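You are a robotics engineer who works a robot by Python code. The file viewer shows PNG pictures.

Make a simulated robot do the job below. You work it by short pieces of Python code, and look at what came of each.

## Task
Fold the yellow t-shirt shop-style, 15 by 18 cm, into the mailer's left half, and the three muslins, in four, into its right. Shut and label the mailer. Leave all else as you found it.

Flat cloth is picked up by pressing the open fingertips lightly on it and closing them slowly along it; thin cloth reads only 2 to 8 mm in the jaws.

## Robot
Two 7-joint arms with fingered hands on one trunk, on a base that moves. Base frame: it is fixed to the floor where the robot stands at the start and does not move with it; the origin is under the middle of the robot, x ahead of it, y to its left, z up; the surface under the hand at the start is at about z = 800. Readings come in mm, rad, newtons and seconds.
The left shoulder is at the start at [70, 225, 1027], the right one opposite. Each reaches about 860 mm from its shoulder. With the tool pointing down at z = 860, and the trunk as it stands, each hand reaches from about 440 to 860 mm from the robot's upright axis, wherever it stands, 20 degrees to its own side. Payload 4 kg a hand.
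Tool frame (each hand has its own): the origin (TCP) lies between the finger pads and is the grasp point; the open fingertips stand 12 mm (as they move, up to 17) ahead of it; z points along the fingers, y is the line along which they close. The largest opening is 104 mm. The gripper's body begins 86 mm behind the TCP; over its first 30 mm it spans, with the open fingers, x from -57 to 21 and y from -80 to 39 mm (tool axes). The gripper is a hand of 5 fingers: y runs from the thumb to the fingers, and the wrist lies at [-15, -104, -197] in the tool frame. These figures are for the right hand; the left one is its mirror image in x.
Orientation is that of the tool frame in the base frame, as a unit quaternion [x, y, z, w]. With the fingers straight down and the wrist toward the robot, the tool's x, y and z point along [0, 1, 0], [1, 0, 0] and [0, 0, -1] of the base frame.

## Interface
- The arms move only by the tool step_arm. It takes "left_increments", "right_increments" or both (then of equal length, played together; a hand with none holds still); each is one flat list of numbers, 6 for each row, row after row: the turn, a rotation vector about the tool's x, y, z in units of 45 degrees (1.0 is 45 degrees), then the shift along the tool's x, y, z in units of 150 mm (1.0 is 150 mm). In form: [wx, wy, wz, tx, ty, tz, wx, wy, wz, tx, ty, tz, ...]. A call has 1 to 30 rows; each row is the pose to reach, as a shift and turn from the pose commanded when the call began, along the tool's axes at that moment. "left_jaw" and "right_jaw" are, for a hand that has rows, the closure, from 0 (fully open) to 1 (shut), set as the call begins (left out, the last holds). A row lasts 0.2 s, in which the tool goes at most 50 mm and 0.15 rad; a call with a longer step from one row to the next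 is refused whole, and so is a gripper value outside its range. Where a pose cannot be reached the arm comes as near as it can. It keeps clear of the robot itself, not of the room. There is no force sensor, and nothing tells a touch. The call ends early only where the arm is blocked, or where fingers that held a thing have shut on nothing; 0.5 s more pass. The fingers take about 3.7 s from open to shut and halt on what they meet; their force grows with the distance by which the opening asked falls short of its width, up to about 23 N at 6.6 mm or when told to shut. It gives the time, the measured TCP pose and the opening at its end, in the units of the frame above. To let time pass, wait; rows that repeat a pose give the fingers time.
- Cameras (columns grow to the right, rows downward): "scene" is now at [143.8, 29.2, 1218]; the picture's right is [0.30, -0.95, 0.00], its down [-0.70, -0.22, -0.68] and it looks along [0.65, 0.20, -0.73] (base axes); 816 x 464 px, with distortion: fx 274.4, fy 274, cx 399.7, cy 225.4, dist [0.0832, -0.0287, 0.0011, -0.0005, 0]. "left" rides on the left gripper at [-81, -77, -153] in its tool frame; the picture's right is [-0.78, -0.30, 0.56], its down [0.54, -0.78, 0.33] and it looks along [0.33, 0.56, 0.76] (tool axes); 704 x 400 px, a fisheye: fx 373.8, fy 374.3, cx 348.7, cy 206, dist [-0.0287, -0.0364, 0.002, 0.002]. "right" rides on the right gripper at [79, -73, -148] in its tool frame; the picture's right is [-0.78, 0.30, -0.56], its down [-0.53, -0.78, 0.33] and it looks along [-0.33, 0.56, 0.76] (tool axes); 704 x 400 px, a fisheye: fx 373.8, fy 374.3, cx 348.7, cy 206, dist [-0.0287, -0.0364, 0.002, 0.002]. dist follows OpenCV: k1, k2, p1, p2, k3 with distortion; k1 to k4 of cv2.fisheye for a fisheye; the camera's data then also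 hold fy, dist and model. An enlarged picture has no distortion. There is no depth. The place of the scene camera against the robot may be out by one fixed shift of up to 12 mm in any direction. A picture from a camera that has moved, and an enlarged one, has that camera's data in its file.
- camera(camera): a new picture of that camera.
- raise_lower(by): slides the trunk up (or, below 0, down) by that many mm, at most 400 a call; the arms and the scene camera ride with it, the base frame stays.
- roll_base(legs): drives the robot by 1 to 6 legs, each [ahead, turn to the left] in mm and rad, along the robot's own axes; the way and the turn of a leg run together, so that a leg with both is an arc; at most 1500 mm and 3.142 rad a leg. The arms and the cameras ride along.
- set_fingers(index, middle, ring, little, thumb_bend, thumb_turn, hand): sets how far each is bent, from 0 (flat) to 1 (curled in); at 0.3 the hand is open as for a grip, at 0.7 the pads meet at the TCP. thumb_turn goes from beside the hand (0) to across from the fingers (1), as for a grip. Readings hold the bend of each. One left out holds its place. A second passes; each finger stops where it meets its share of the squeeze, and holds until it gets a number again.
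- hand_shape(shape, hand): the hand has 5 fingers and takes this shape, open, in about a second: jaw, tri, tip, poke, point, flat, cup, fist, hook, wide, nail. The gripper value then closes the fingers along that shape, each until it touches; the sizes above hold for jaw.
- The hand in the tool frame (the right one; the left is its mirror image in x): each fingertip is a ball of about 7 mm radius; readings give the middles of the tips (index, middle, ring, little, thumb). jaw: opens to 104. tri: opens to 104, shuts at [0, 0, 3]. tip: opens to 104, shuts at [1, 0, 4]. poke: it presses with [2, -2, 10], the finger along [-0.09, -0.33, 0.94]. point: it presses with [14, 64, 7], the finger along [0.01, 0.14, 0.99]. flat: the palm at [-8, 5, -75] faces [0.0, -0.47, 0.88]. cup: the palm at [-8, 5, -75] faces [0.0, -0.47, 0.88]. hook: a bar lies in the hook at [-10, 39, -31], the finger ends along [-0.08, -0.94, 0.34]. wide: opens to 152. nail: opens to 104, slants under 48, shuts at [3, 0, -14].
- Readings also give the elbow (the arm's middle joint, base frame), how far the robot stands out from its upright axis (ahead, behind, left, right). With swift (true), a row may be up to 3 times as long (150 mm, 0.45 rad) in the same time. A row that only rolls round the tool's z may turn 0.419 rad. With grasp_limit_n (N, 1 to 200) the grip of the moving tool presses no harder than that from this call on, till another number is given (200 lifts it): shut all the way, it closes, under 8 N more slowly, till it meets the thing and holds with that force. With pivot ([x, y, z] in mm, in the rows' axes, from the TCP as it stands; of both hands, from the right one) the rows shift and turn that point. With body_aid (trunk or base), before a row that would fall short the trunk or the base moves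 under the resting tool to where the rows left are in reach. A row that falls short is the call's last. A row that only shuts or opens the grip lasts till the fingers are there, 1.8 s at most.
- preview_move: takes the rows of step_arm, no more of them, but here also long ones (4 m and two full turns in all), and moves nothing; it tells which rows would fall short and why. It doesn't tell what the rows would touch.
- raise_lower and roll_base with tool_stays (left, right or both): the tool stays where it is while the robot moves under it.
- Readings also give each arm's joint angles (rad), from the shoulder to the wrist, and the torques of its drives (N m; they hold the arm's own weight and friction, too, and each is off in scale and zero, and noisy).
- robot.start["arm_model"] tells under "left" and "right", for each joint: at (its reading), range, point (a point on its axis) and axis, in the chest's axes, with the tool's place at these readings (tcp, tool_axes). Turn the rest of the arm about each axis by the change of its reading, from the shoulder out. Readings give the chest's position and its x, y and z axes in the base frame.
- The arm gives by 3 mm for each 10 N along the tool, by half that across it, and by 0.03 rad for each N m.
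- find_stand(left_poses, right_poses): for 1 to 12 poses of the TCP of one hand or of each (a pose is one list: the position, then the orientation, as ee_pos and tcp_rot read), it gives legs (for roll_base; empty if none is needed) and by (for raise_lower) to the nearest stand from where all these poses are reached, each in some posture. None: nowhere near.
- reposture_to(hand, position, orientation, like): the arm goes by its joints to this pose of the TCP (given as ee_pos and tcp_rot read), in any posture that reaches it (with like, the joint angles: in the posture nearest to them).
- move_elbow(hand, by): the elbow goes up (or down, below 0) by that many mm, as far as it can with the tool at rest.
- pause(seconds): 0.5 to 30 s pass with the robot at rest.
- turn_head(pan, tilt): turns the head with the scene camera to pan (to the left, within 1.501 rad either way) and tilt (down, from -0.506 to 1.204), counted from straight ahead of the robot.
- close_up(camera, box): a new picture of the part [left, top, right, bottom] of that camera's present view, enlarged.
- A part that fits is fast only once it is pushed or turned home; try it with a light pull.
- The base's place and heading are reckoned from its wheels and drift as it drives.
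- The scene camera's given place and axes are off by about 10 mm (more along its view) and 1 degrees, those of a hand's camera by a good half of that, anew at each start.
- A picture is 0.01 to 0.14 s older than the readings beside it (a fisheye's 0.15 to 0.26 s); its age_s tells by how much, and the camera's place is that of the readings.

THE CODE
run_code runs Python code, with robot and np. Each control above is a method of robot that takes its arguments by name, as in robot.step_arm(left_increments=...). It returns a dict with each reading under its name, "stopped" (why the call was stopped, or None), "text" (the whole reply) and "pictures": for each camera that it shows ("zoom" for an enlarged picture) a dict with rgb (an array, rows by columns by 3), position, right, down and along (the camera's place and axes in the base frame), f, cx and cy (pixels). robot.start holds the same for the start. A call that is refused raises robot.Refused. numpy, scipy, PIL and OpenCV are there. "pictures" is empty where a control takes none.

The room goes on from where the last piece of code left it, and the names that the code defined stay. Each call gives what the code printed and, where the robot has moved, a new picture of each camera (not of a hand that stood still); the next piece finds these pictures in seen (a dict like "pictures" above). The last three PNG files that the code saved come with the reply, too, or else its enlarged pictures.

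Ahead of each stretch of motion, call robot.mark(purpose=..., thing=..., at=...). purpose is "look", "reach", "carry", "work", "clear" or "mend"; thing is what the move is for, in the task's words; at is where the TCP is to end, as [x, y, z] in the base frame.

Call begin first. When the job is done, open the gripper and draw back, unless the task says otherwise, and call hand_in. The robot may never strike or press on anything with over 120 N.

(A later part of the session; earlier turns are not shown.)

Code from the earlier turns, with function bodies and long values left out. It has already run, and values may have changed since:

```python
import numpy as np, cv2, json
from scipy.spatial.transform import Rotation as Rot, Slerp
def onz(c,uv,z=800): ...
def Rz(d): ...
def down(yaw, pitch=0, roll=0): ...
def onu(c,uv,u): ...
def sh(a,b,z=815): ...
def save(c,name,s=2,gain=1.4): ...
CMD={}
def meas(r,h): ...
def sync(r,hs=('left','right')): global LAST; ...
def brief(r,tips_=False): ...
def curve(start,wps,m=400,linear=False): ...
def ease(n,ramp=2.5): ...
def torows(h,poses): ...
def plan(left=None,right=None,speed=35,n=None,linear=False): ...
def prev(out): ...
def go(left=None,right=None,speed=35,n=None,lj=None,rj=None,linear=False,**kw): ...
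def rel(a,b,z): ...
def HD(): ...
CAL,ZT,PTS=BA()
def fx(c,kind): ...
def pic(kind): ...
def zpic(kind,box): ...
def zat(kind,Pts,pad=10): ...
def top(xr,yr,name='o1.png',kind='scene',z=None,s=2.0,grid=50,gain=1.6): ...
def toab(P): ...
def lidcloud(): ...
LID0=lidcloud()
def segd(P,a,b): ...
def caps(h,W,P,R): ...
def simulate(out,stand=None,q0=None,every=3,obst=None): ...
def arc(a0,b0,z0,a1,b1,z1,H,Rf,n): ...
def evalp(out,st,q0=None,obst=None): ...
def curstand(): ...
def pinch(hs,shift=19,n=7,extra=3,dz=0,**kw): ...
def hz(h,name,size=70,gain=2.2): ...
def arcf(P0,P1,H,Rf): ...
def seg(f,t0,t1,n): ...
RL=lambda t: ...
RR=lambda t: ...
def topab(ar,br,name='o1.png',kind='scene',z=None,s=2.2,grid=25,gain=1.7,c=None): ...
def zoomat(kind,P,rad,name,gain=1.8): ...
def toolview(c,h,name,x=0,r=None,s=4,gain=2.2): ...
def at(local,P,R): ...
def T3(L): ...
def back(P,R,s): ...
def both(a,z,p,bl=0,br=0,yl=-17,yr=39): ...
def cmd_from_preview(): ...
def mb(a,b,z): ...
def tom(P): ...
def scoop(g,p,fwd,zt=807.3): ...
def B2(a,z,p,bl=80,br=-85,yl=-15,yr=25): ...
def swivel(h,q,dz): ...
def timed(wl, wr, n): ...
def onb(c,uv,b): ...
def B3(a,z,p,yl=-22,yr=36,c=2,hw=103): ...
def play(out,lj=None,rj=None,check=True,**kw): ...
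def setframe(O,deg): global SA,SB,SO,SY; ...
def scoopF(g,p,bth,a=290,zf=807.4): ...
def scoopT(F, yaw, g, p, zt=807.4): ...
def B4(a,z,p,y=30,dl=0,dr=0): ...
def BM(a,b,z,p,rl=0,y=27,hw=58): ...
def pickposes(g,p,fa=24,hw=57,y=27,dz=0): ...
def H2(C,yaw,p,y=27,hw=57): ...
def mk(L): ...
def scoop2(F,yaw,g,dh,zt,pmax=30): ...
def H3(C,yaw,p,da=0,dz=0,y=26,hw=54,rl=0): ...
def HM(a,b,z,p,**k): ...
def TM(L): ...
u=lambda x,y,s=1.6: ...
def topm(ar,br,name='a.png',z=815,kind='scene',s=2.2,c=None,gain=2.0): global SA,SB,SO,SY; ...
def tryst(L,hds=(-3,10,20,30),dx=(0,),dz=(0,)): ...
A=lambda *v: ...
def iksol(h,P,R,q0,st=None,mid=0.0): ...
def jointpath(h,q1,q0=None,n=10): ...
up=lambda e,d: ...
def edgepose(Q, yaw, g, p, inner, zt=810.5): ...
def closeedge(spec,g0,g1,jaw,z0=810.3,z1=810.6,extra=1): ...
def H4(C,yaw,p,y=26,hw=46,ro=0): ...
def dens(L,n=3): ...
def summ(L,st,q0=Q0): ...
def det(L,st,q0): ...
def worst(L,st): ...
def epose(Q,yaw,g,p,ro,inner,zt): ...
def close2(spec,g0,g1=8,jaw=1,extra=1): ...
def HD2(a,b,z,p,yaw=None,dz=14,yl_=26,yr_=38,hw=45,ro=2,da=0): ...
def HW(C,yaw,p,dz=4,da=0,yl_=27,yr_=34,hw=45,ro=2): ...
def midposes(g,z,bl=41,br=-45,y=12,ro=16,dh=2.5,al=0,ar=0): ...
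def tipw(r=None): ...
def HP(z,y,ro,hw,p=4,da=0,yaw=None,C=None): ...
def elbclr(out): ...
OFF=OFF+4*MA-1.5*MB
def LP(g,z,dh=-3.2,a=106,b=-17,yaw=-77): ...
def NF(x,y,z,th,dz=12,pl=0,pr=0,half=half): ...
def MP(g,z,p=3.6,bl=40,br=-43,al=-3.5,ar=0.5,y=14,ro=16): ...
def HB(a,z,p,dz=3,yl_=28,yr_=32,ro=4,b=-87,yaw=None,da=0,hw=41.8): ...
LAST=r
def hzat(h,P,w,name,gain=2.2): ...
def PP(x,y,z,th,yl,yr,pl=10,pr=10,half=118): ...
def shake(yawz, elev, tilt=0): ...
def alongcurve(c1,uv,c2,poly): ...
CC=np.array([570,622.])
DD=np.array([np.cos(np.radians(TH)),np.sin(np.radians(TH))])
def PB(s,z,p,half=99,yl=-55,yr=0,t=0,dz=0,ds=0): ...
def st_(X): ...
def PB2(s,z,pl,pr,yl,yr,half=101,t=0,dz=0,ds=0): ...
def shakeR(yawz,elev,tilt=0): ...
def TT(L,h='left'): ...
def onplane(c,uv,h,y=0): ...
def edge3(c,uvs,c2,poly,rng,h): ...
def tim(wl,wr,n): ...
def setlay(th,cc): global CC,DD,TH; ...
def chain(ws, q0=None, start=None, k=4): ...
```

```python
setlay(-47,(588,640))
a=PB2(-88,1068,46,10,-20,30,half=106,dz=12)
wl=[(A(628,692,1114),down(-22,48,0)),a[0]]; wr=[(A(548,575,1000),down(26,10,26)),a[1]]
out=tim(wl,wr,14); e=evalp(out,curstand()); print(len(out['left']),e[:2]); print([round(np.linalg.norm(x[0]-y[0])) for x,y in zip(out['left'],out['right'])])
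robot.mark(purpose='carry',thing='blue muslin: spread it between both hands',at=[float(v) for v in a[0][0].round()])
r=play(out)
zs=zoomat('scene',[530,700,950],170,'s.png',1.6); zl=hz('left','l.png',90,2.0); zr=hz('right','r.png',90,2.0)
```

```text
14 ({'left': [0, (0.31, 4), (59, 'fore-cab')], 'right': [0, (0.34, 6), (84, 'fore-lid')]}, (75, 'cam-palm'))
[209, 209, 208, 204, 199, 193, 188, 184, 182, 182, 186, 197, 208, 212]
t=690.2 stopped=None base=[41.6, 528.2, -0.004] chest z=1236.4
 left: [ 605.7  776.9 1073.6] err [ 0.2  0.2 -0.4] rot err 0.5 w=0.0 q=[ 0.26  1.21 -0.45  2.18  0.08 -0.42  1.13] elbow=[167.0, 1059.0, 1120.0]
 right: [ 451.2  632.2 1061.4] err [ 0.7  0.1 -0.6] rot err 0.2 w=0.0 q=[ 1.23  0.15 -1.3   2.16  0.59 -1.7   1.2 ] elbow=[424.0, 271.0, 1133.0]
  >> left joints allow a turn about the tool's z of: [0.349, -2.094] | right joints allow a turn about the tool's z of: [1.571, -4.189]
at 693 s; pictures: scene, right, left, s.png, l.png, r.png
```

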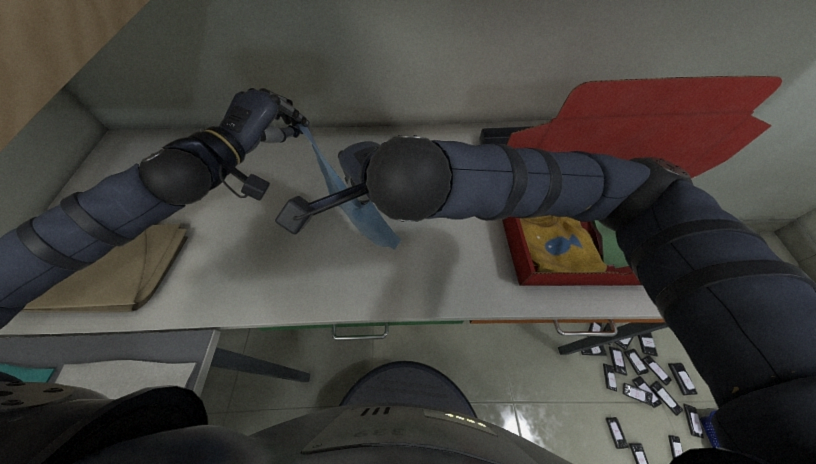

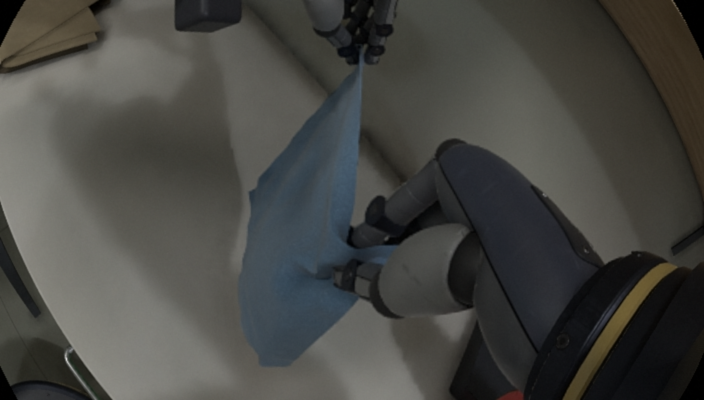

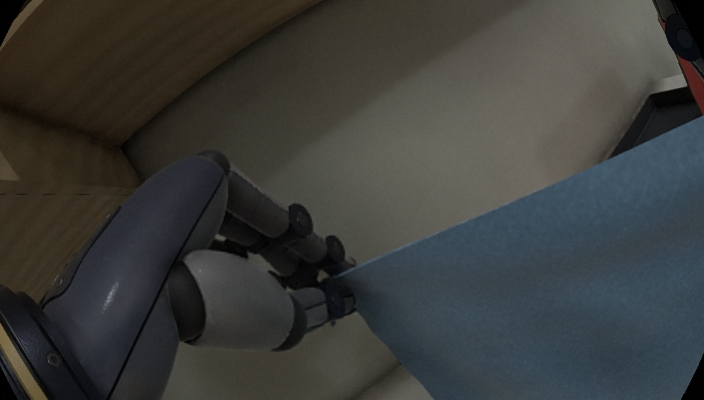

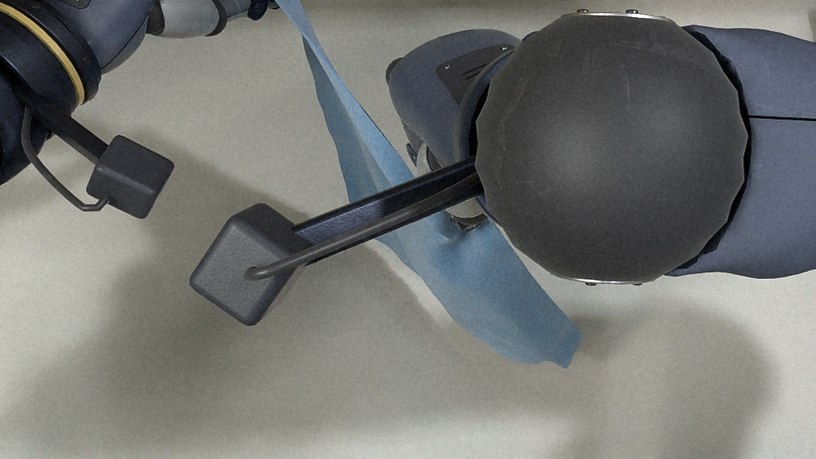

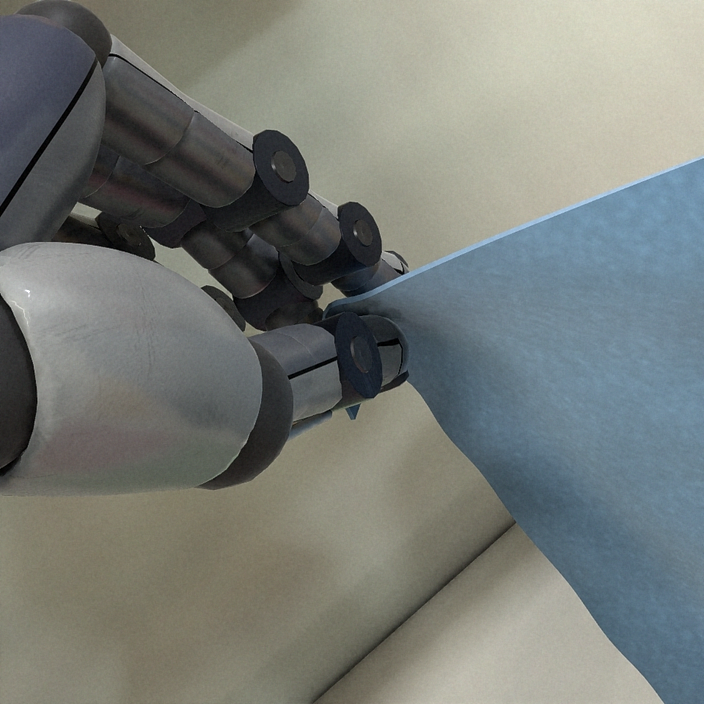

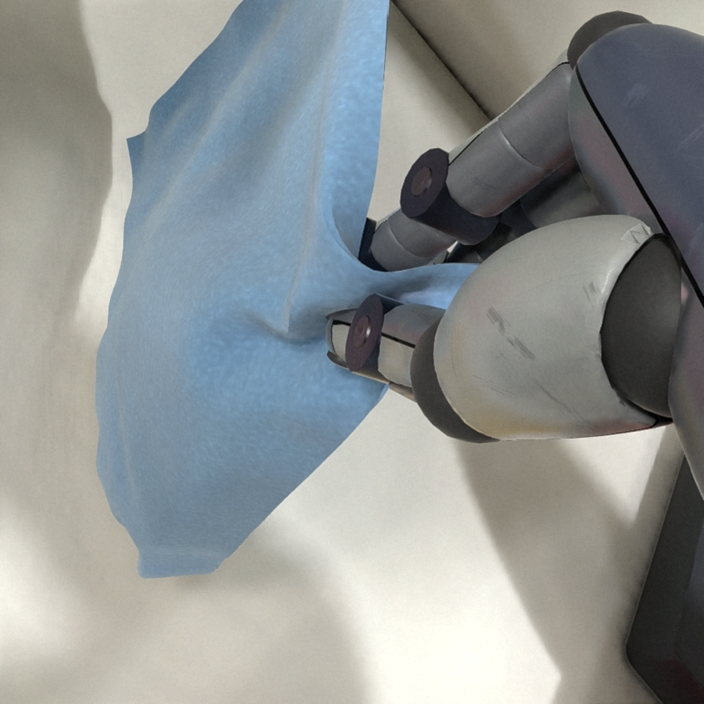

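```python
o=TT([('b1',[(zs,(567,368)),(zr,(140,577))]),('b2',[(zs,(583,338)),(zr,(215,573))])],'right')
z1=zpic('right',[225,280,375,400]); save(z1,'r.png',1,2.0)
z2=zpic('scene',[350,200,415,260]); save(z2,'s.png',1,2.0)
z3=zpic('left',[400,60,704,400]); save(z3,'l.png',1,2.0)
print([toab(v).round() for v in o.values()])
```

```text
b1 xyz [475.1 588.9 843.2] tool [-50.  -38.2 214.7] [3. 3.]
b2 xyz [483.1 576.5 878.4] tool [-64.6 -31.4 180.1] [1.4 1.4]
[array([ -40., -117.]), array([ -25., -120.])]
at 693 s; pictures: r.png, s.png, l.png
```

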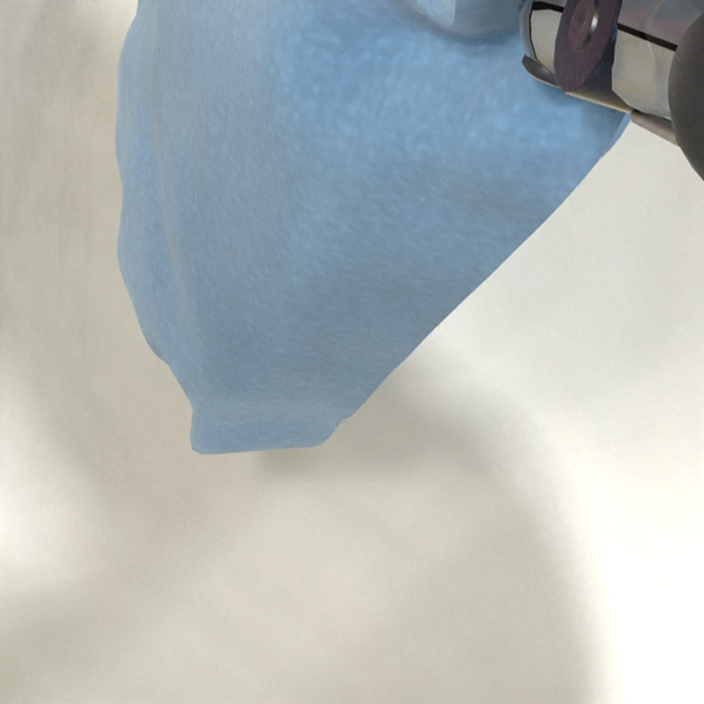

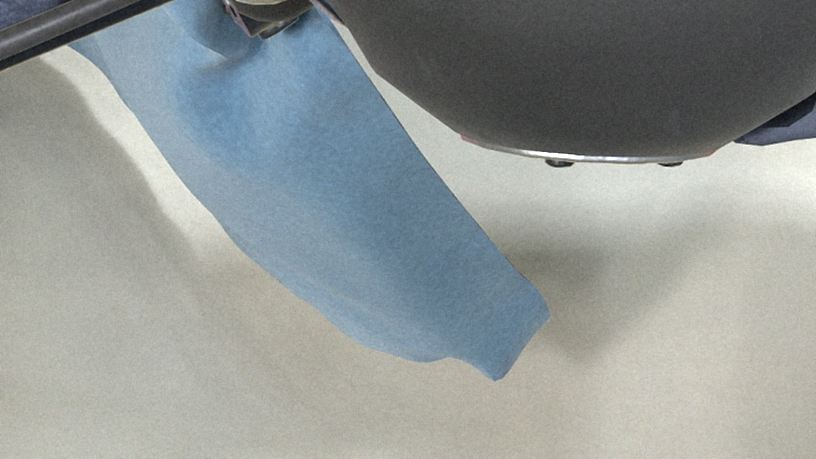

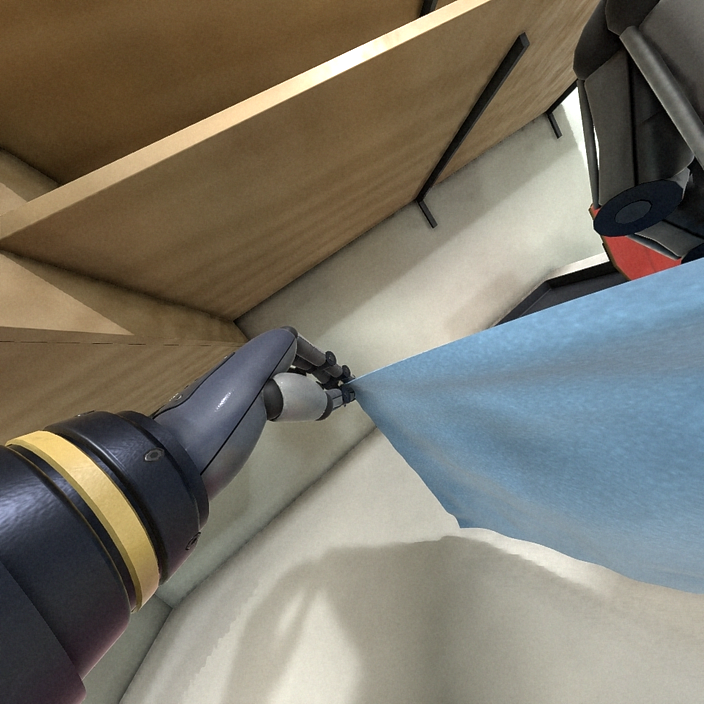

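```python
ws=[PB2(-84,1067,45,9,-20,30,half=106,dz=18,t=-42),PB2(-50,1036,38,8,-21,26,half=106,dz=20,t=-8),PB2(-12,1003,31,8,-22,20,half=106,dz=20,t=14)]
o1=tim([ws[0][0]],[ws[0][1]],5)
keep=dict(CMD); CMD['left'],CMD['right']=ws[0]
o2=tim([w[0] for w in ws[1:]],[w[1] for w in ws[1:]],11); CMD.update(keep)
out={h:o1[h]+o2[h] for h in o1}; e=evalp(out,curstand()); print(len(out['left']),e[:2])
robot.mark(purpose='work',thing='blue muslin: lay its lower half on the table',at=[float(v) for v in ws[-1][0][0].round()])
r=play(out)
zs=zoomat('scene',[545,660,830],140,'s.png',1.6); zr=zoomat('right',[480,600,810],70,'r.png',2.0)
```

```text
16 ({'left': [0, (0.2, 4), (63, 'wrist-cab')], 'right': [0, (0.21, 4), (166, 'upper-lid')]}, (74, 'cam-palm'))
t=696.7 stopped=None base=[41.6, 528.2, -0.004] chest z=1236.3
 left: [ 667.8  730.8 1013. ] err [0.2 0.2 0. ] rot err 0.4 w=0.0 q=[ 0.76  0.98 -0.89  1.92  0.52 -0.61  0.71] elbow=[260.0, 1018.0, 1102.0]
 right: [513.5 586.  992.4] err [ 1.  -0.  -0.6] rot err 0.4 w=0.0 q=[ 1.16  0.3  -1.39  2.05  0.49 -1.55  1.24] elbow=[407.0, 222.0, 1111.0]
  >> left joints allow a turn about the tool's z of: [0.349, -2.269] | right joints allow a turn about the tool's z of: [1.745, -4.014]
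at 697 s; pictures: scene, right, left, s.png, r.png
```

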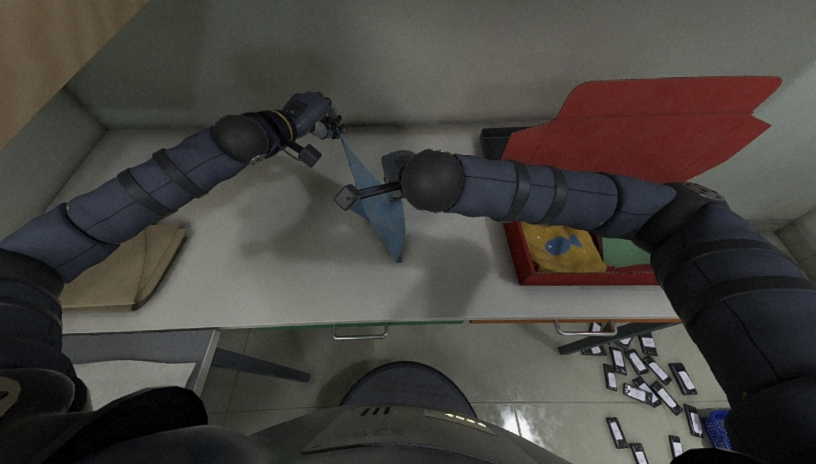

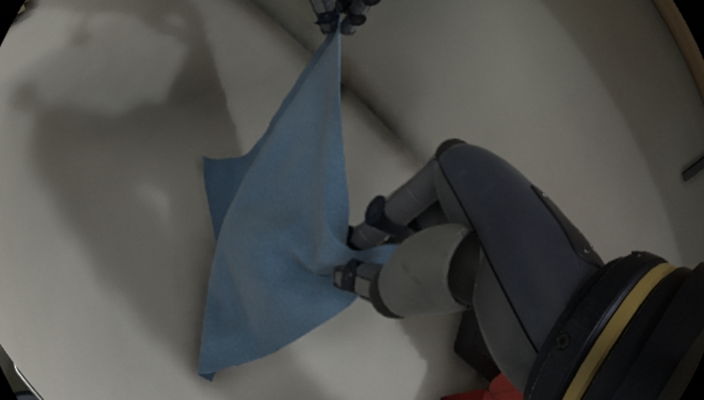

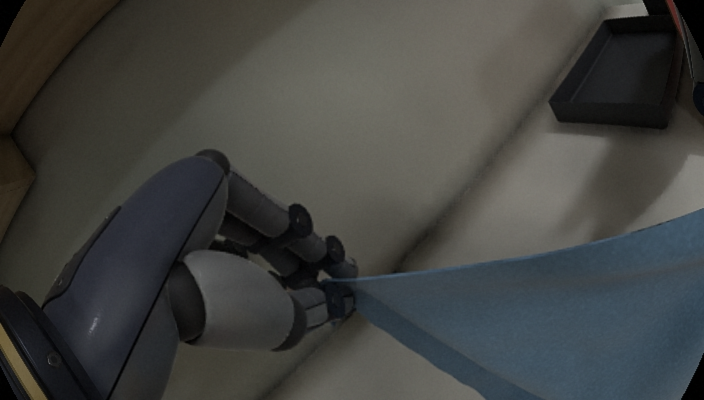

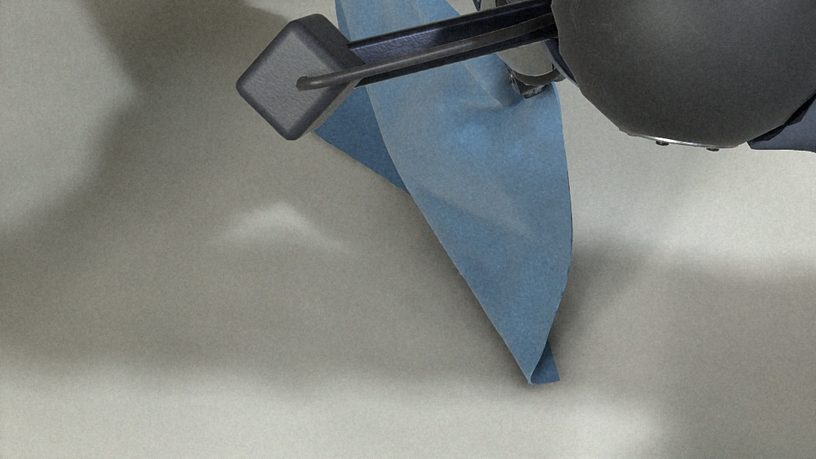

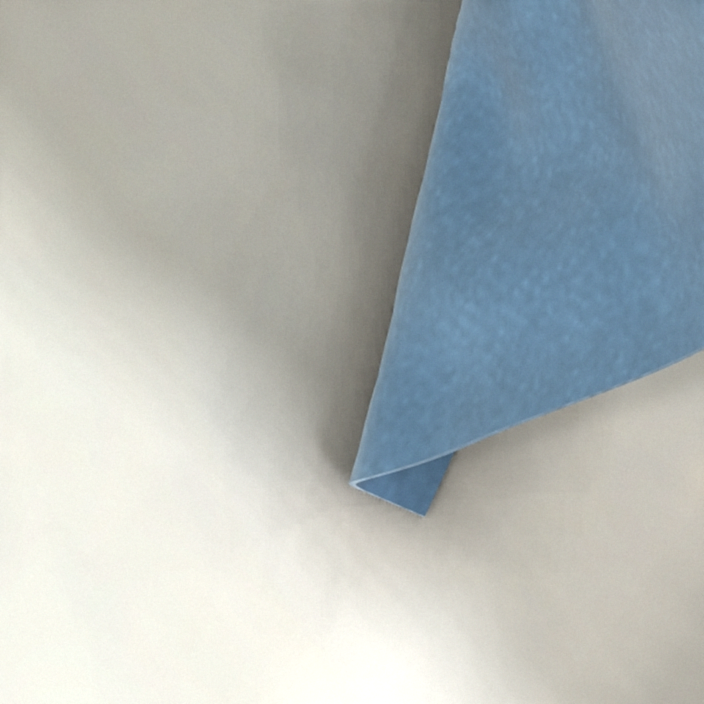

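```python
T3([('hinge',[(zs,(531,383)),(zr,(353,485))]),('C2',[(zs,(560,381)),(zr,(425,515))])])
cr=pic('right')
for nm,c,uv in [('C4',cr,(204,157)),('cross',cr,(218,240)),('side',cr,(250,152)),('C2',zr,(425,515)),('hinge',zr,(353,485)),('edge',zr,(457,452)),('cross_s',zs,(410,192))]:
    P=onz(c,uv,ZT+2); print(nm,np.round(P,1),np.round(toab(np.ravel(P)),1))
z1=zpic('right',[170,110,400,400]); save(z1,'r.png',1,2.0)
```

```text
hinge ab [ -47.6 -134.4] xyz [457.3 583.1 804.4] [0.3 0.3]
C2 ab [ -32.5 -139.8] xyz [463.6 568.4 796.2] [0. 0.]
C4 [[626.6 748.4 801.6]] [-53.  102.2]
cross [[571.8 663.4 801.6]] [-28.2   4.1]
side [[684.5 724.1 801.6]] [  4.3 127.9]
C2 [[462.3 569.3 801.6]] [ -34.  -140.1]
hinge [[457.7 583.  801.6]] [ -47.2 -134.2]
edge [[473.1 572.7 801.6]] [ -29.1 -129.9]
cross_s [[571.2 663.3 801.6]] [-28.5   3.6]
at 697 s; pictures: r.png
```

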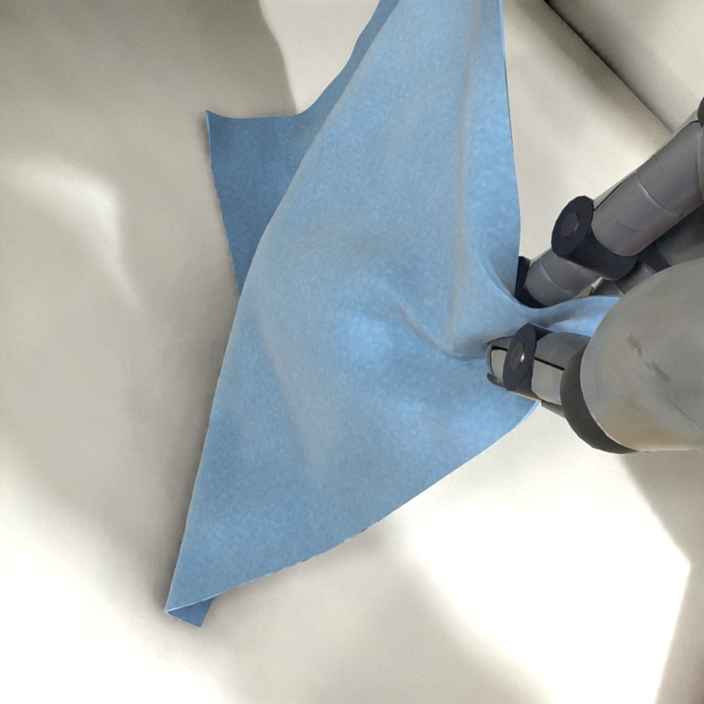

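```python
w=PB2(58,1008,24,9,-25,12,half=107,dz=10,t=14)
out=tim([w[0]],[w[1]],7); e=evalp(out,curstand()); print(len(out['left']),e[:2])
r=play(out)
zs=zoomat('scene',[570,640,830],140,'s.png',1.6); z1=zpic('right',[120,110,400,400]); save(z1,'r.png',1,2.0)
```

```text
7 ({'left': [0, (0.61, 4), (71, 'upper-cab')], 'right': [0, (0.45, 6), (126, 'palm-lid')]}, (78, 'cam-palm'))
t=698.9 stopped=None base=[41.6, 528.2, -0.004] chest z=1236.9
 left: [ 716.1  680.1 1013. ] err [ 0.1 -0.   0. ] rot err 0.2 w=0.0 q=[ 0.99  0.76 -1.01  1.68  0.74 -0.74  0.5 ] elbow=[330.0, 969.0, 1109.0]
 right: [ 559.9  534.5 1002.5] err [ 0.4  0.3 -0.5] rot err 0.3 w=0.0 q=[ 1.18  0.41 -1.34  2.02  0.5  -1.54  1.25] elbow=[400.0, 188.0, 1122.0]
  >> left joints allow a turn about the tool's z of: [2.967, -1.92] | right joints allow a turn about the tool's z of: [1.745, -4.014]
at 700 s; pictures: scene, right, left, s.png, r.png
```

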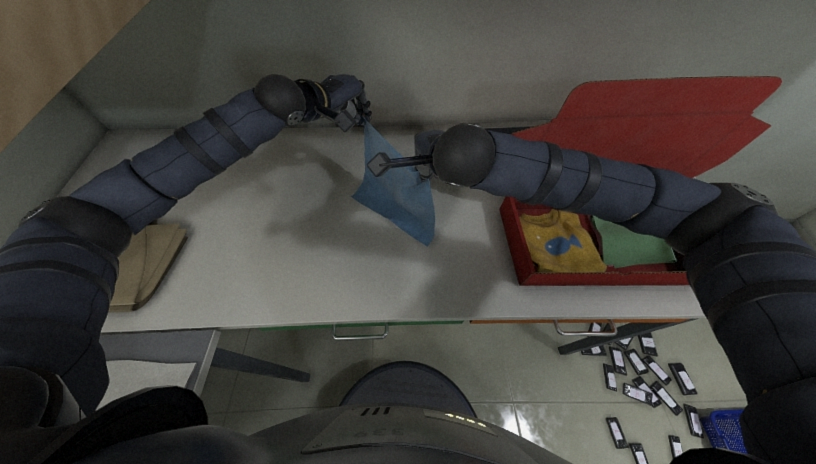

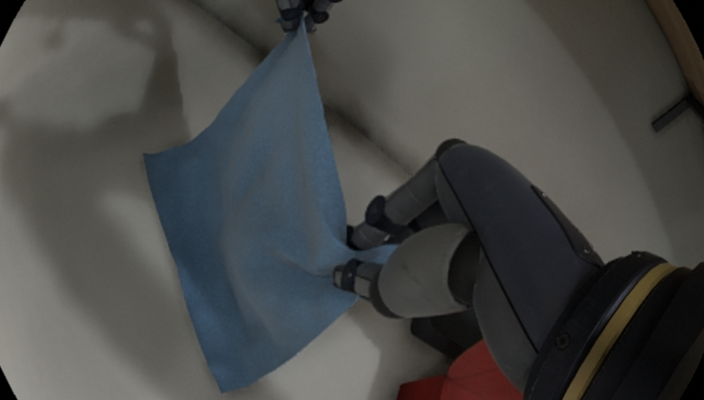

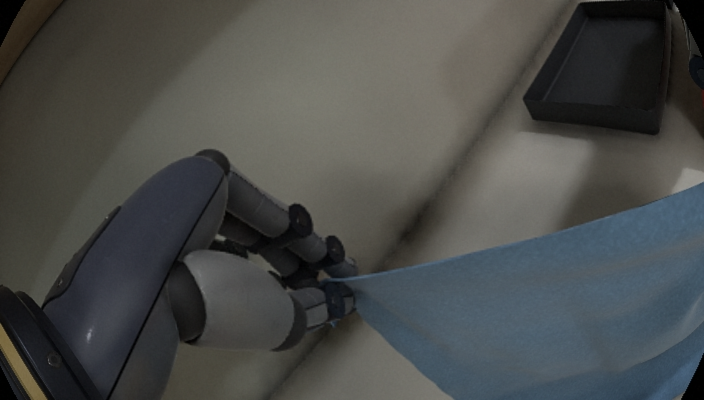

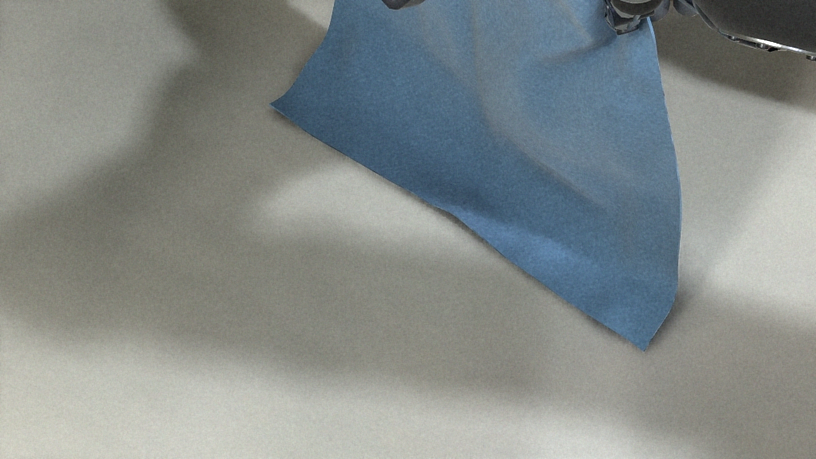

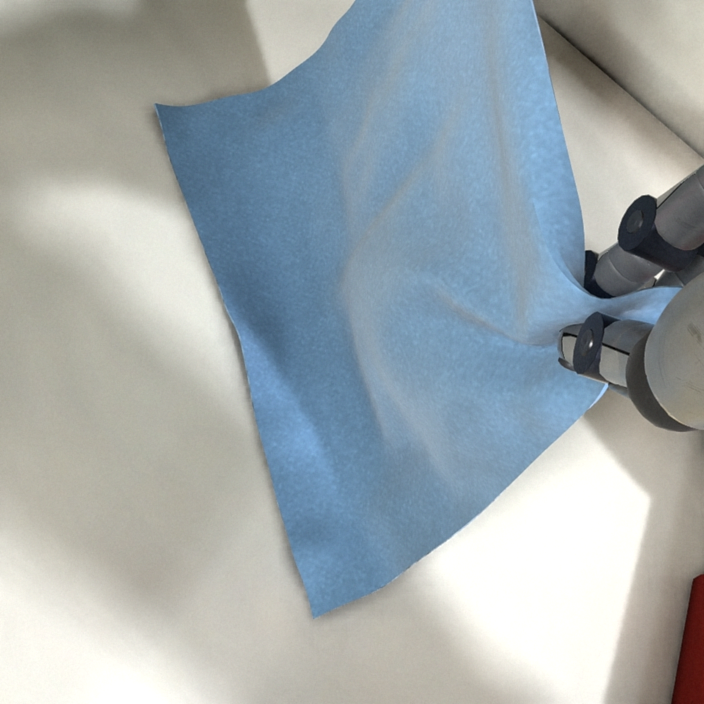

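```python
T3([('C4',[(zs,(271,104)),(z1,(155,104))]),('C2',[(zs,(646,351)),(z1,(315,618))])])
for nm,c,uv in [('C4',zs,(271,104)),('C4',z1,(155,104)),('C2',zs,(646,351)),('C2',z1,(315,618)),('mid',zs,(452,213)),('side4',z1,(255,92)),('side2',zs,(678,293))]:
    P=onz(c,uv,ZT+3); print(nm,np.round(P,1),np.round(toab(np.ravel(P)),1))
```

```text
C4 ab [-25.3 104.6] xyz [647.3 729.8 810.2] [0.6 0.6]
C2 ab [  43.4 -146.2] xyz [510.6 508.5 797.6] [0.5 0.5]
C4 [[652.6 731.7 802.6]] [-23.  109.8]
C4 [[652.4 733.4 802.6]] [-24.4 110.8]
C2 [[508.3 508.4 802.6]] [  41.9 -148.1]
C2 [[509.3 510.2 802.6]] [  41.3 -146.1]
mid [[585.2 617.8 802.6]] [ 14.3 -17.1]
side4 [[700.8 711.  802.6]] [ 25.  130.9]
side2 [[544.3 492.7 802.6]] [  77.9 -132.4]
at 700 s; pictures: none, as the robot has not moved
```

```python
print(curstand(), (LID0+OFF).shape)
L=LID0+OFF; print(L[np.argsort(-L[:,1])[:5]].round())
qs={'left':np.array([0.2,0.8,-0.7,1.6,0.2,-0.3,0.6]),'right':np.array([0.7,0.3,-1.6,1.8,-0.5,-1.5,1.6])}
def stand_(hd,dx=0,dz=0):
    s=curstand(); b=np.array(LAST['robot x, y, heading'][:2]); off=np.array(s[:2])-b
    b2=b+Rz(hd)[:2,0]*dx; return (*(b2+Rz(hd)[:2,:2]@off),hd,s[3]+dz)
def try2(c,sy,st):
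    setframe(c,sy); a=MP(30.5,900); b=MP(30.5,813)
    s0=PB2(-30,900,25,25,-22,15,half=115); out={}
    for i,h in enumerate(('left','right')):
        sl=Slerp([0,1],Rot.from_matrix([s0[i][1],a[i][1]]))
        out[h]=[(s0[i][0]+(a[i][0]-s0[i][0])*t,sl(t).as_matrix()) for t in np.linspace(0,1,9)]+[b[i]]
    e=evalp(out,st,q0=qs); e2=evalp({h:v[-1:] for h,v in out.items()},st,q0=e[2]); print(c,sy,np.round(st[2]),e[0],'end',e2[0]['right'],np.round(e[2]['right'],1))
for c,sy,hd,dx in [((634,585),58,25,0),((634,585),58,40,0),((634,585),58,40,60),((660,630),58,30,0),((580,630),50,0,0),((570,640),45,0,0)]:
    try2(c,sy,stand_(hd,dx))
setlay(-47,(588,640))
```

```text
(43.5, 529.2, np.float64(-0.3036647881260015), 1236.9) (212, 3)
[[ 636.  367.  966.]
 [ 636.  367. 1010.]
 [ 636.  367. 1032.]
 [ 636.  367.  988.]
 [ 636.  367. 1054.]]
(634, 585) 58 25 {'left': [0, (0.15, 2), (143, 'cam-lid')], 'right': [0, (0.17, 4), (-44, 'fore-lid')]} end [0, (0.77, 5), (-44, 'fore-lid')] [ 1.   0.8 -1.4  1.1  2.1 -0.8 -0.8]
(634, 585) 58 40 {'left': [85, (0.02, 2), (134, 'fore-cab')], 'right': [0, (0.03, 4), (-44, 'fore-lid')]} end [0, (0.68, 5), (-44, 'fore-lid')] [ 0.7  1.2 -1.2  1.4  2.2 -0.7 -0.9]
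(634, 585) 58 40 {'left': [52, (0.02, 2), (143, 'cam-lid')], 'right': [94, (0.02, 1), (11, 'fore-lid')]} end [94, (0.02, 1), (34, 'fore-lid')] [-1.1  2.2  0.1  1.6  0.9  0.5  0.9]
(660, 630) 58 30 {'left': [0, (0.13, 2), (147, 'fore-cab')], 'right': [0, (0.12, 4), (-26, 'fore-lid')]} end [0, (0.79, 5), (-26, 'fore-lid')] [ 1.   0.8 -1.3  1.   2.1 -0.8 -0.8]
(580, 630) 50 0 {'left': [0, (0.31, 6), (140, 'upper-cab')], 'right': [0, (0.44, 4), (32, 'fore-lid')]} end [0, (0.57, 2), (32, 'fore-lid')] [ 1.1  0.2 -1.5  0.9  1.8 -0.8 -0.6]
(570, 640) 45 0 {'left': [0, (0.37, 6), (140, 'upper-cab')], 'right': [0, (0.44, 4), (48, 'fore-lid')]} end [0, (0.61, 2), (48, 'fore-lid')] [ 1.1  0.2 -1.5  1.1  1.7 -0.7 -0.4]
at 700 s; pictures: none, as the robot has not moved
```

```python
setlay(-32.2,(579,619))
def PB3(sl,zl,sr,zr,pl,pr,yl,yr,half=108,t=4,rl=0,rr=0):
    u=np.array([-DD[1],DD[0]])
    return (A(*(CC+DD*sl+u*(t+half)),zl),down(yl,pl,rl)),(A(*(CC+DD*sr+u*(t-half)),zr),down(yr,pr,rr))
w1=[PB3(105,975,85,962,20,10,-24,10,t=12,half=107),PB3(128,940,122,924,16,12,-24,6,t=6,rr=-4),PB3(143,912,143,895,16,14,-24,4,rr=-6)]
w2=[PB3(112,905,116,889,22,22,-23,4,rr=-4),PB3(78,883,88,872,28,29,-22,4),PB3(46,852,60,846,33,34,-21,5)]
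def seq(parts):
    keep=dict(CMD); out={'left':[],'right':[]}
    for ws,n in parts:
        o=tim([w[0] for w in ws],[w[1] for w in ws],n)
        for h in out: out[h]+=o[h]; CMD[h]=o[h][-1]
    CMD.update(keep); return out
out=seq([(w1,11),(w2,10)]); print(evalp(out,curstand())[:2]); q=simulate(out); print(prev(out)[:60])
```

```text
({'left': [0, (0.84, 4), (71, 'upper-cab')], 'right': [0, (0.48, 6), (36, 'palm-lid')]}, (63, 'cam-cam'))
 2 | l e0 m0.88(q4) elb[ 338.  958. 1103.] clr 72 upper-cab | r e0 m0.53(q4) elb[ 392.  171. 1122.] clr 98 palm-lid | arms 80 cam-cam
 5 | l e0 m1.01(q4) elb[ 354.  933. 1096.] clr 71 upper-cab | r e0 m0.62(q4) elb[ 381.  157. 1113.] clr 63 palm-lid | arms 74 cam-cam
 8 | l e0 m0.92(q2) elb[ 369.  902. 1087.] clr 75 upper-cab | r e0 m0.70(q6) elb[ 376.  162. 1097.] clr 40 palm-lid | arms 65 cam-cam
11 | l e0 m0.91(q2) elb[ 369.  897. 1081.] clr 80 upper-cab | r e0 m0.71(q6) elb[ 373.  165. 1089.] clr 37 palm-lid | arms 64 cam-cam
14 | l e0 m1.01(q2) elb[ 332.  926. 1057.] clr 101 upper-cab | r e0 m0.68(q4) elb[ 356.  161. 1065.] clr 53 palm-lid | arms 72 cam-cam
17 | l e0 m0.93(q4) elb[ 277.  944. 1020.] clr 138 upper-cab | r e0 m0.66(q4) elb[ 329.  162. 1032.] clr 85 palm-lid | arms 82 cam-cam
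20 | l e0 m0.92(q4) elb[243. 942. 997.] clr 159 upper-cab | r e0 m0.69(q4) elb[ 313.  169. 1011.] clr 86 fore-lid | arms 84 cam-cam
every row is in reach
left fingertips at the last pose, as n
at 700 s; pictures: scene
```

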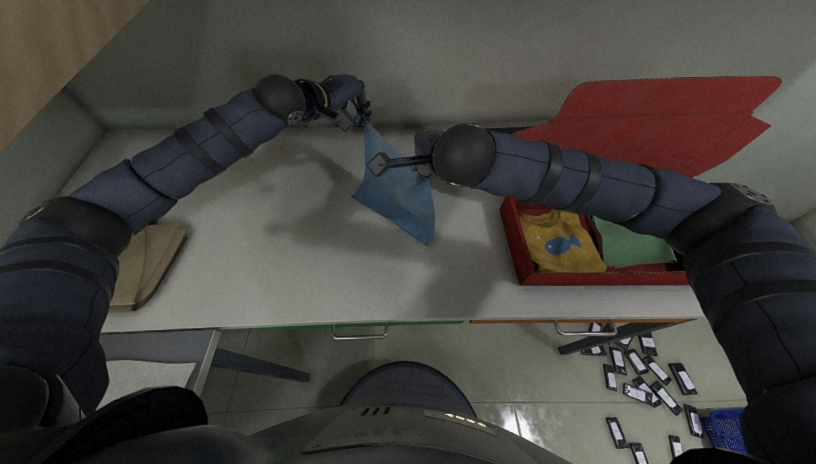

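```python
out=seq([(w1,11)])
robot.mark(purpose='work',thing='blue muslin: lay its lower half up to the fold line',at=[float(v) for v in w1[-1][0][0].round()])
r=play(out)
zs=zoomat('scene',[630,590,830],150,'s.png',1.6); cr=pic('right'); save(cr,'r.png',2,1.8); cl=pic('left'); save(cl,'l.png',2,1.8)
```

```text
t=702.3 stopped=None base=[41.6, 528.2, -0.004] chest z=1236.2
 left: [760.  637.3 912.2] err [ 0.3 -0.3  0.2] rot err 0.2 w=0.0 q=[ 1.01  0.5  -1.13  1.28  0.74 -0.68  0.41] elbow=[372.0, 895.0, 1085.0]
 right: [644.8 454.5 894.8] err [ 0.2 -0.3 -0.2] rot err 0.3 w=0.0 q=[ 1.04  0.48 -1.44  1.73  0.22 -1.3   1.27] elbow=[372.0, 166.0, 1086.0]
  >> left joints allow a turn about the tool's z of: [1.222, -2.094] | right joints allow a turn about the tool's z of: [2.094, -3.665]
at 703 s; pictures: scene, right, left, s.png, r.png, l.png
```

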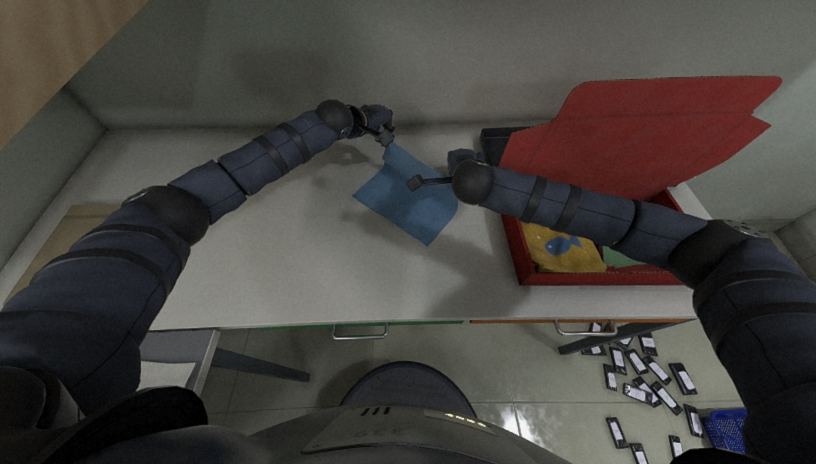

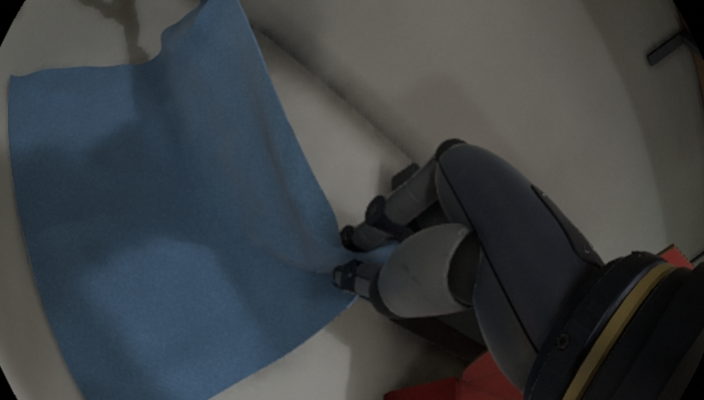

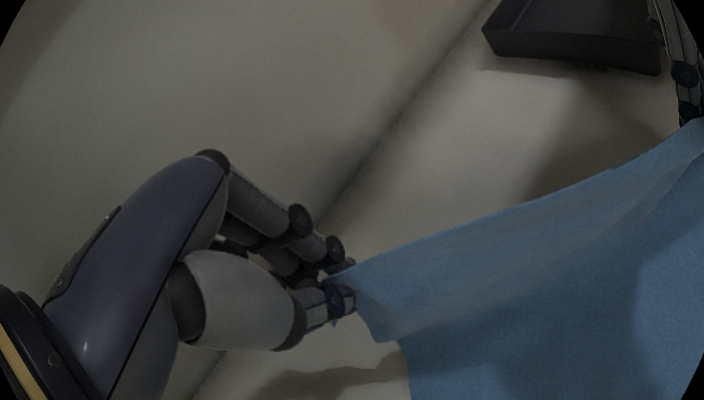

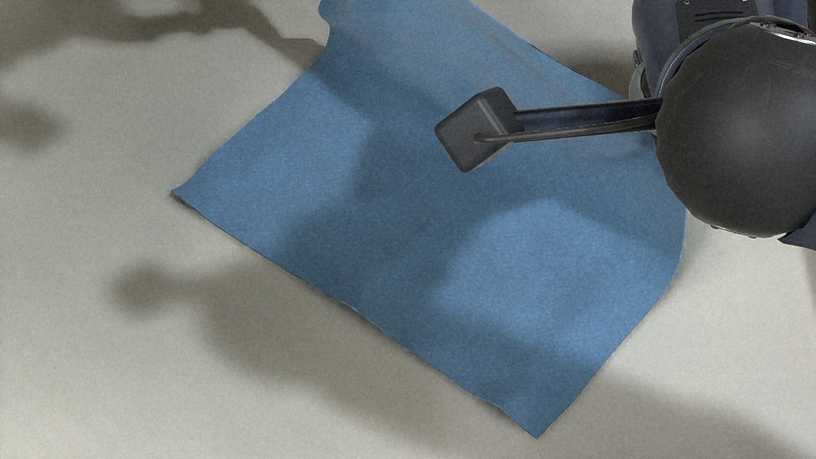

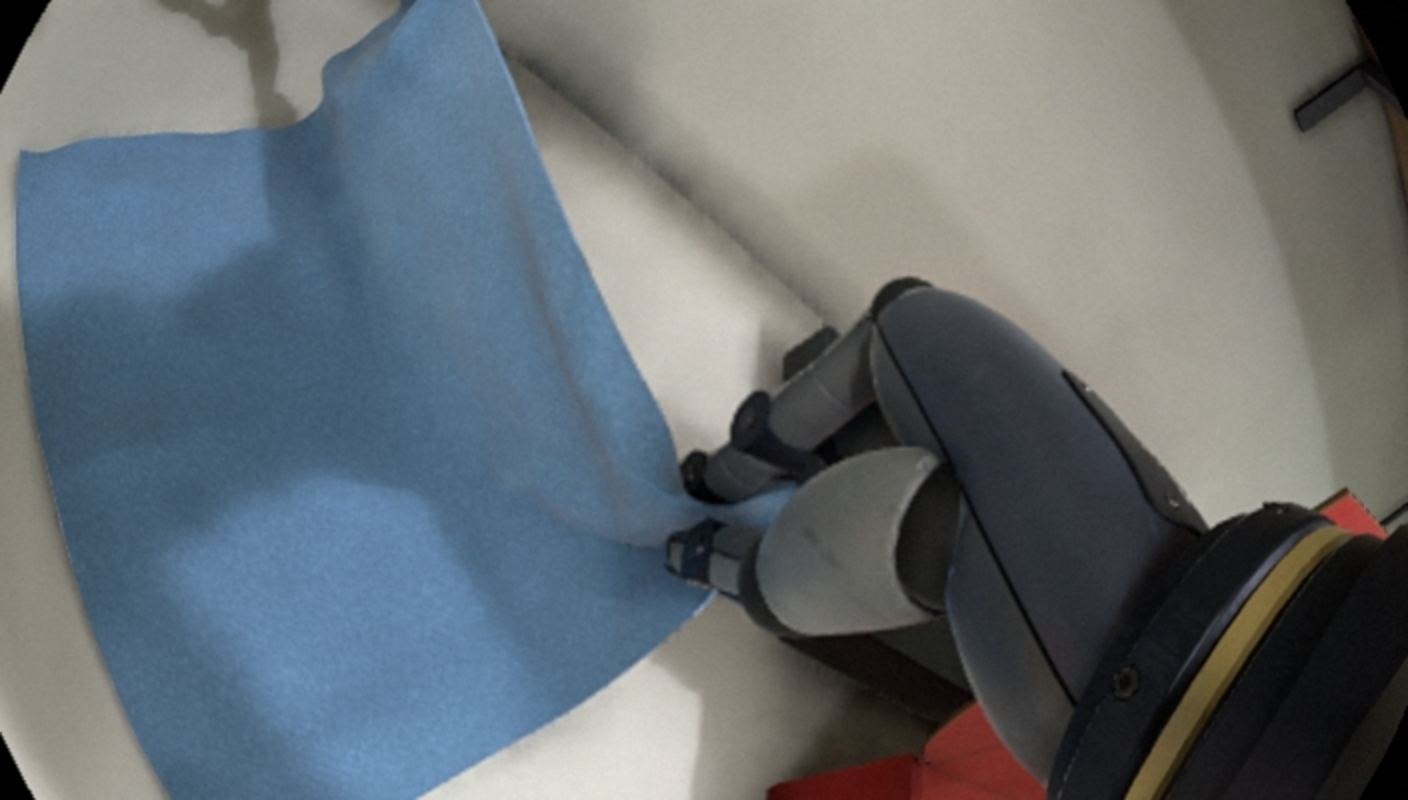

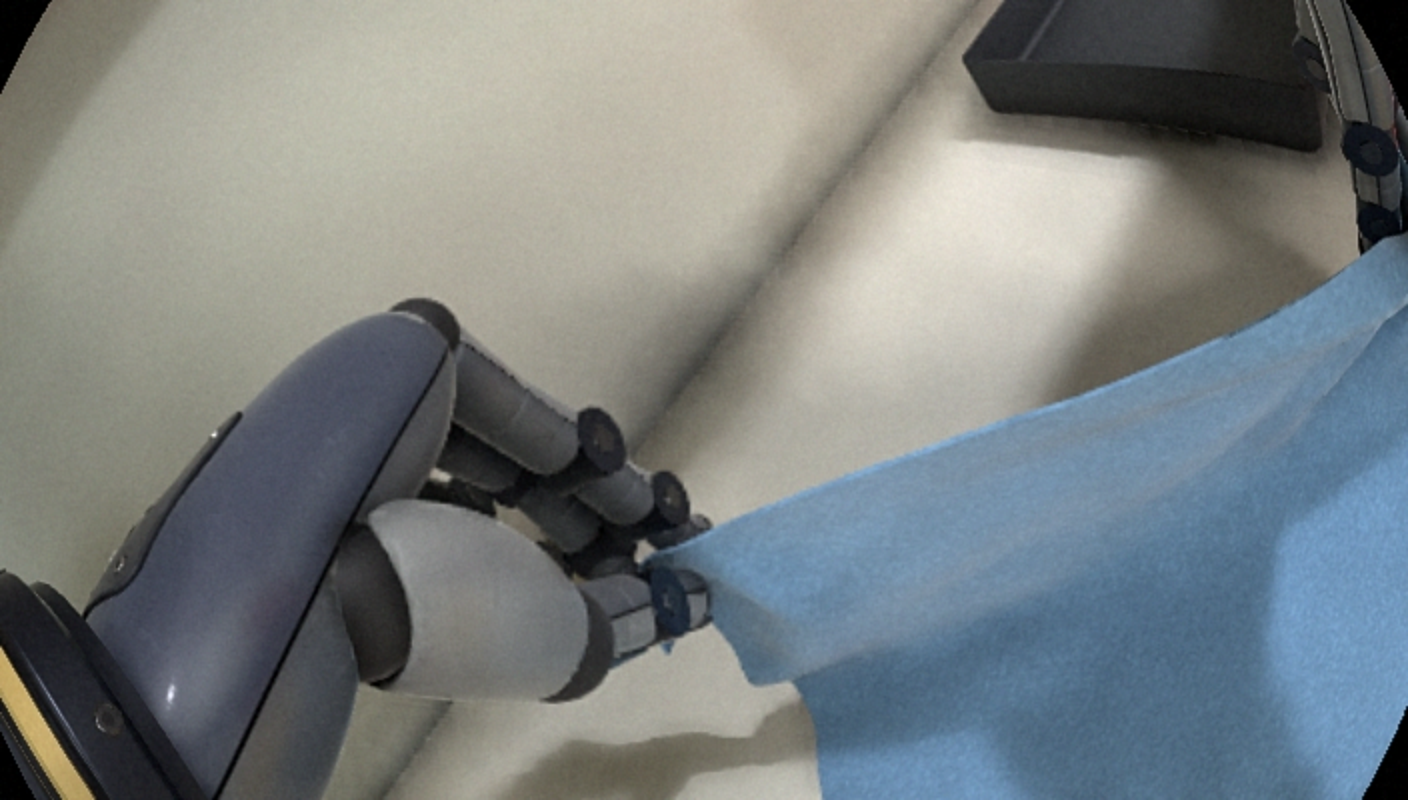

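```python
for nm,c,uv in [('C4',zs,(170,192)),('C4',cr,(10.5,75)),('C2',zs,(537,439)),('mid',zs,(350,307)),('l1',zs,(225,145)),('l2',zs,(290,88)),('l3',zs,(322,55)),('l2r',cr,(80,66.5)),('l3r',cr,(140,64)),('r1',zs,(590,380)),('r2',zs,(640,325)),('r3',zs,(672,280))]:
    P=onz(c,uv,ZT+3); print(nm,np.round(P,1),np.round(toab(np.ravel(P)),1))
T3([('belly',[(zs,(318,12)),(cr,(162,35)),(cl,(376,342))])])
```

```text
C4 [[654.1 731.3 802.6]] [  3.7 135.1]
C4 [[655.8 732.5 802.6]] [  4.5 136.9]
C2 [[508.  510.2 802.6]] [  -2.1 -129.9]
mid [[582.  616.5 802.6]] [ 3.9 -0.5]
l1 [[692.3 704.8 802.6]] [ 50.2 133. ]
l2 [[741.  671.9 802.6]] [108.9 131.1]
l3 [[770.3 655.5 802.6]] [142.4 132.8]
l2r [[715.  692.4 802.6]] [ 76.  134.6]
l3r [[766.4 658.4 802.6]] [137.6 133.2]
r1 [[545.9 483.3 802.6]] [  44.3 -132.5]
r2 [[583.1 456.5 802.6]] [  90.  -135.3]
r3 [[614.6 438.6 802.6]] [ 126.2 -133.7]
belly ab [145.1 135.6] xyz [774.  656.4 836.1] [0.4 1.2 1.4]
at 703 s; pictures: none, as the robot has not moved
```

```python
w2=[PB3(110,908,114,891,22,22,-23,4,rr=-4),PB3(76,887,86,875,28,29,-22,4),PB3(42,853,57,846,33,34,-21,5)]
out=seq([(w2,10)])
robot.mark(purpose='work',thing='blue muslin: fold it in half',at=[float(v) for v in w2[-1][0][0].round()])
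r=play(out)
zs=zoomat('scene',[630,590,820],150,'s.png',1.6); cr=pic('right'); save(cr,'r.png',2,1.8); cl=pic('left'); save(cl,'l.png',2,1.8)
```

```text
t=705.1 stopped=None base=[41.6, 528.2, -0.004] chest z=1236.0
 left: [674.6 691.5 853.1] err [0.4 0.1 0.1] rot err 0.2 w=0.0 q=[ 0.42  0.66 -0.77  1.61  0.05 -0.37  0.76] elbow=[239.0, 944.0, 996.0]
 right: [572.1 500.5 845.5] err [ 0.3 -0.1 -0.5] rot err 0.2 w=0.0 q=[ 0.78  0.47 -1.61  1.83 -0.5  -1.31  1.67] elbow=[323.0, 171.0, 1019.0]
  >> left joints allow a turn about the tool's z of: [5.236, -1.396] | right joints allow a turn about the tool's z of: [1.92, -5.934]
at 705 s; pictures: scene, right, left, s.png, r.png, l.png
```

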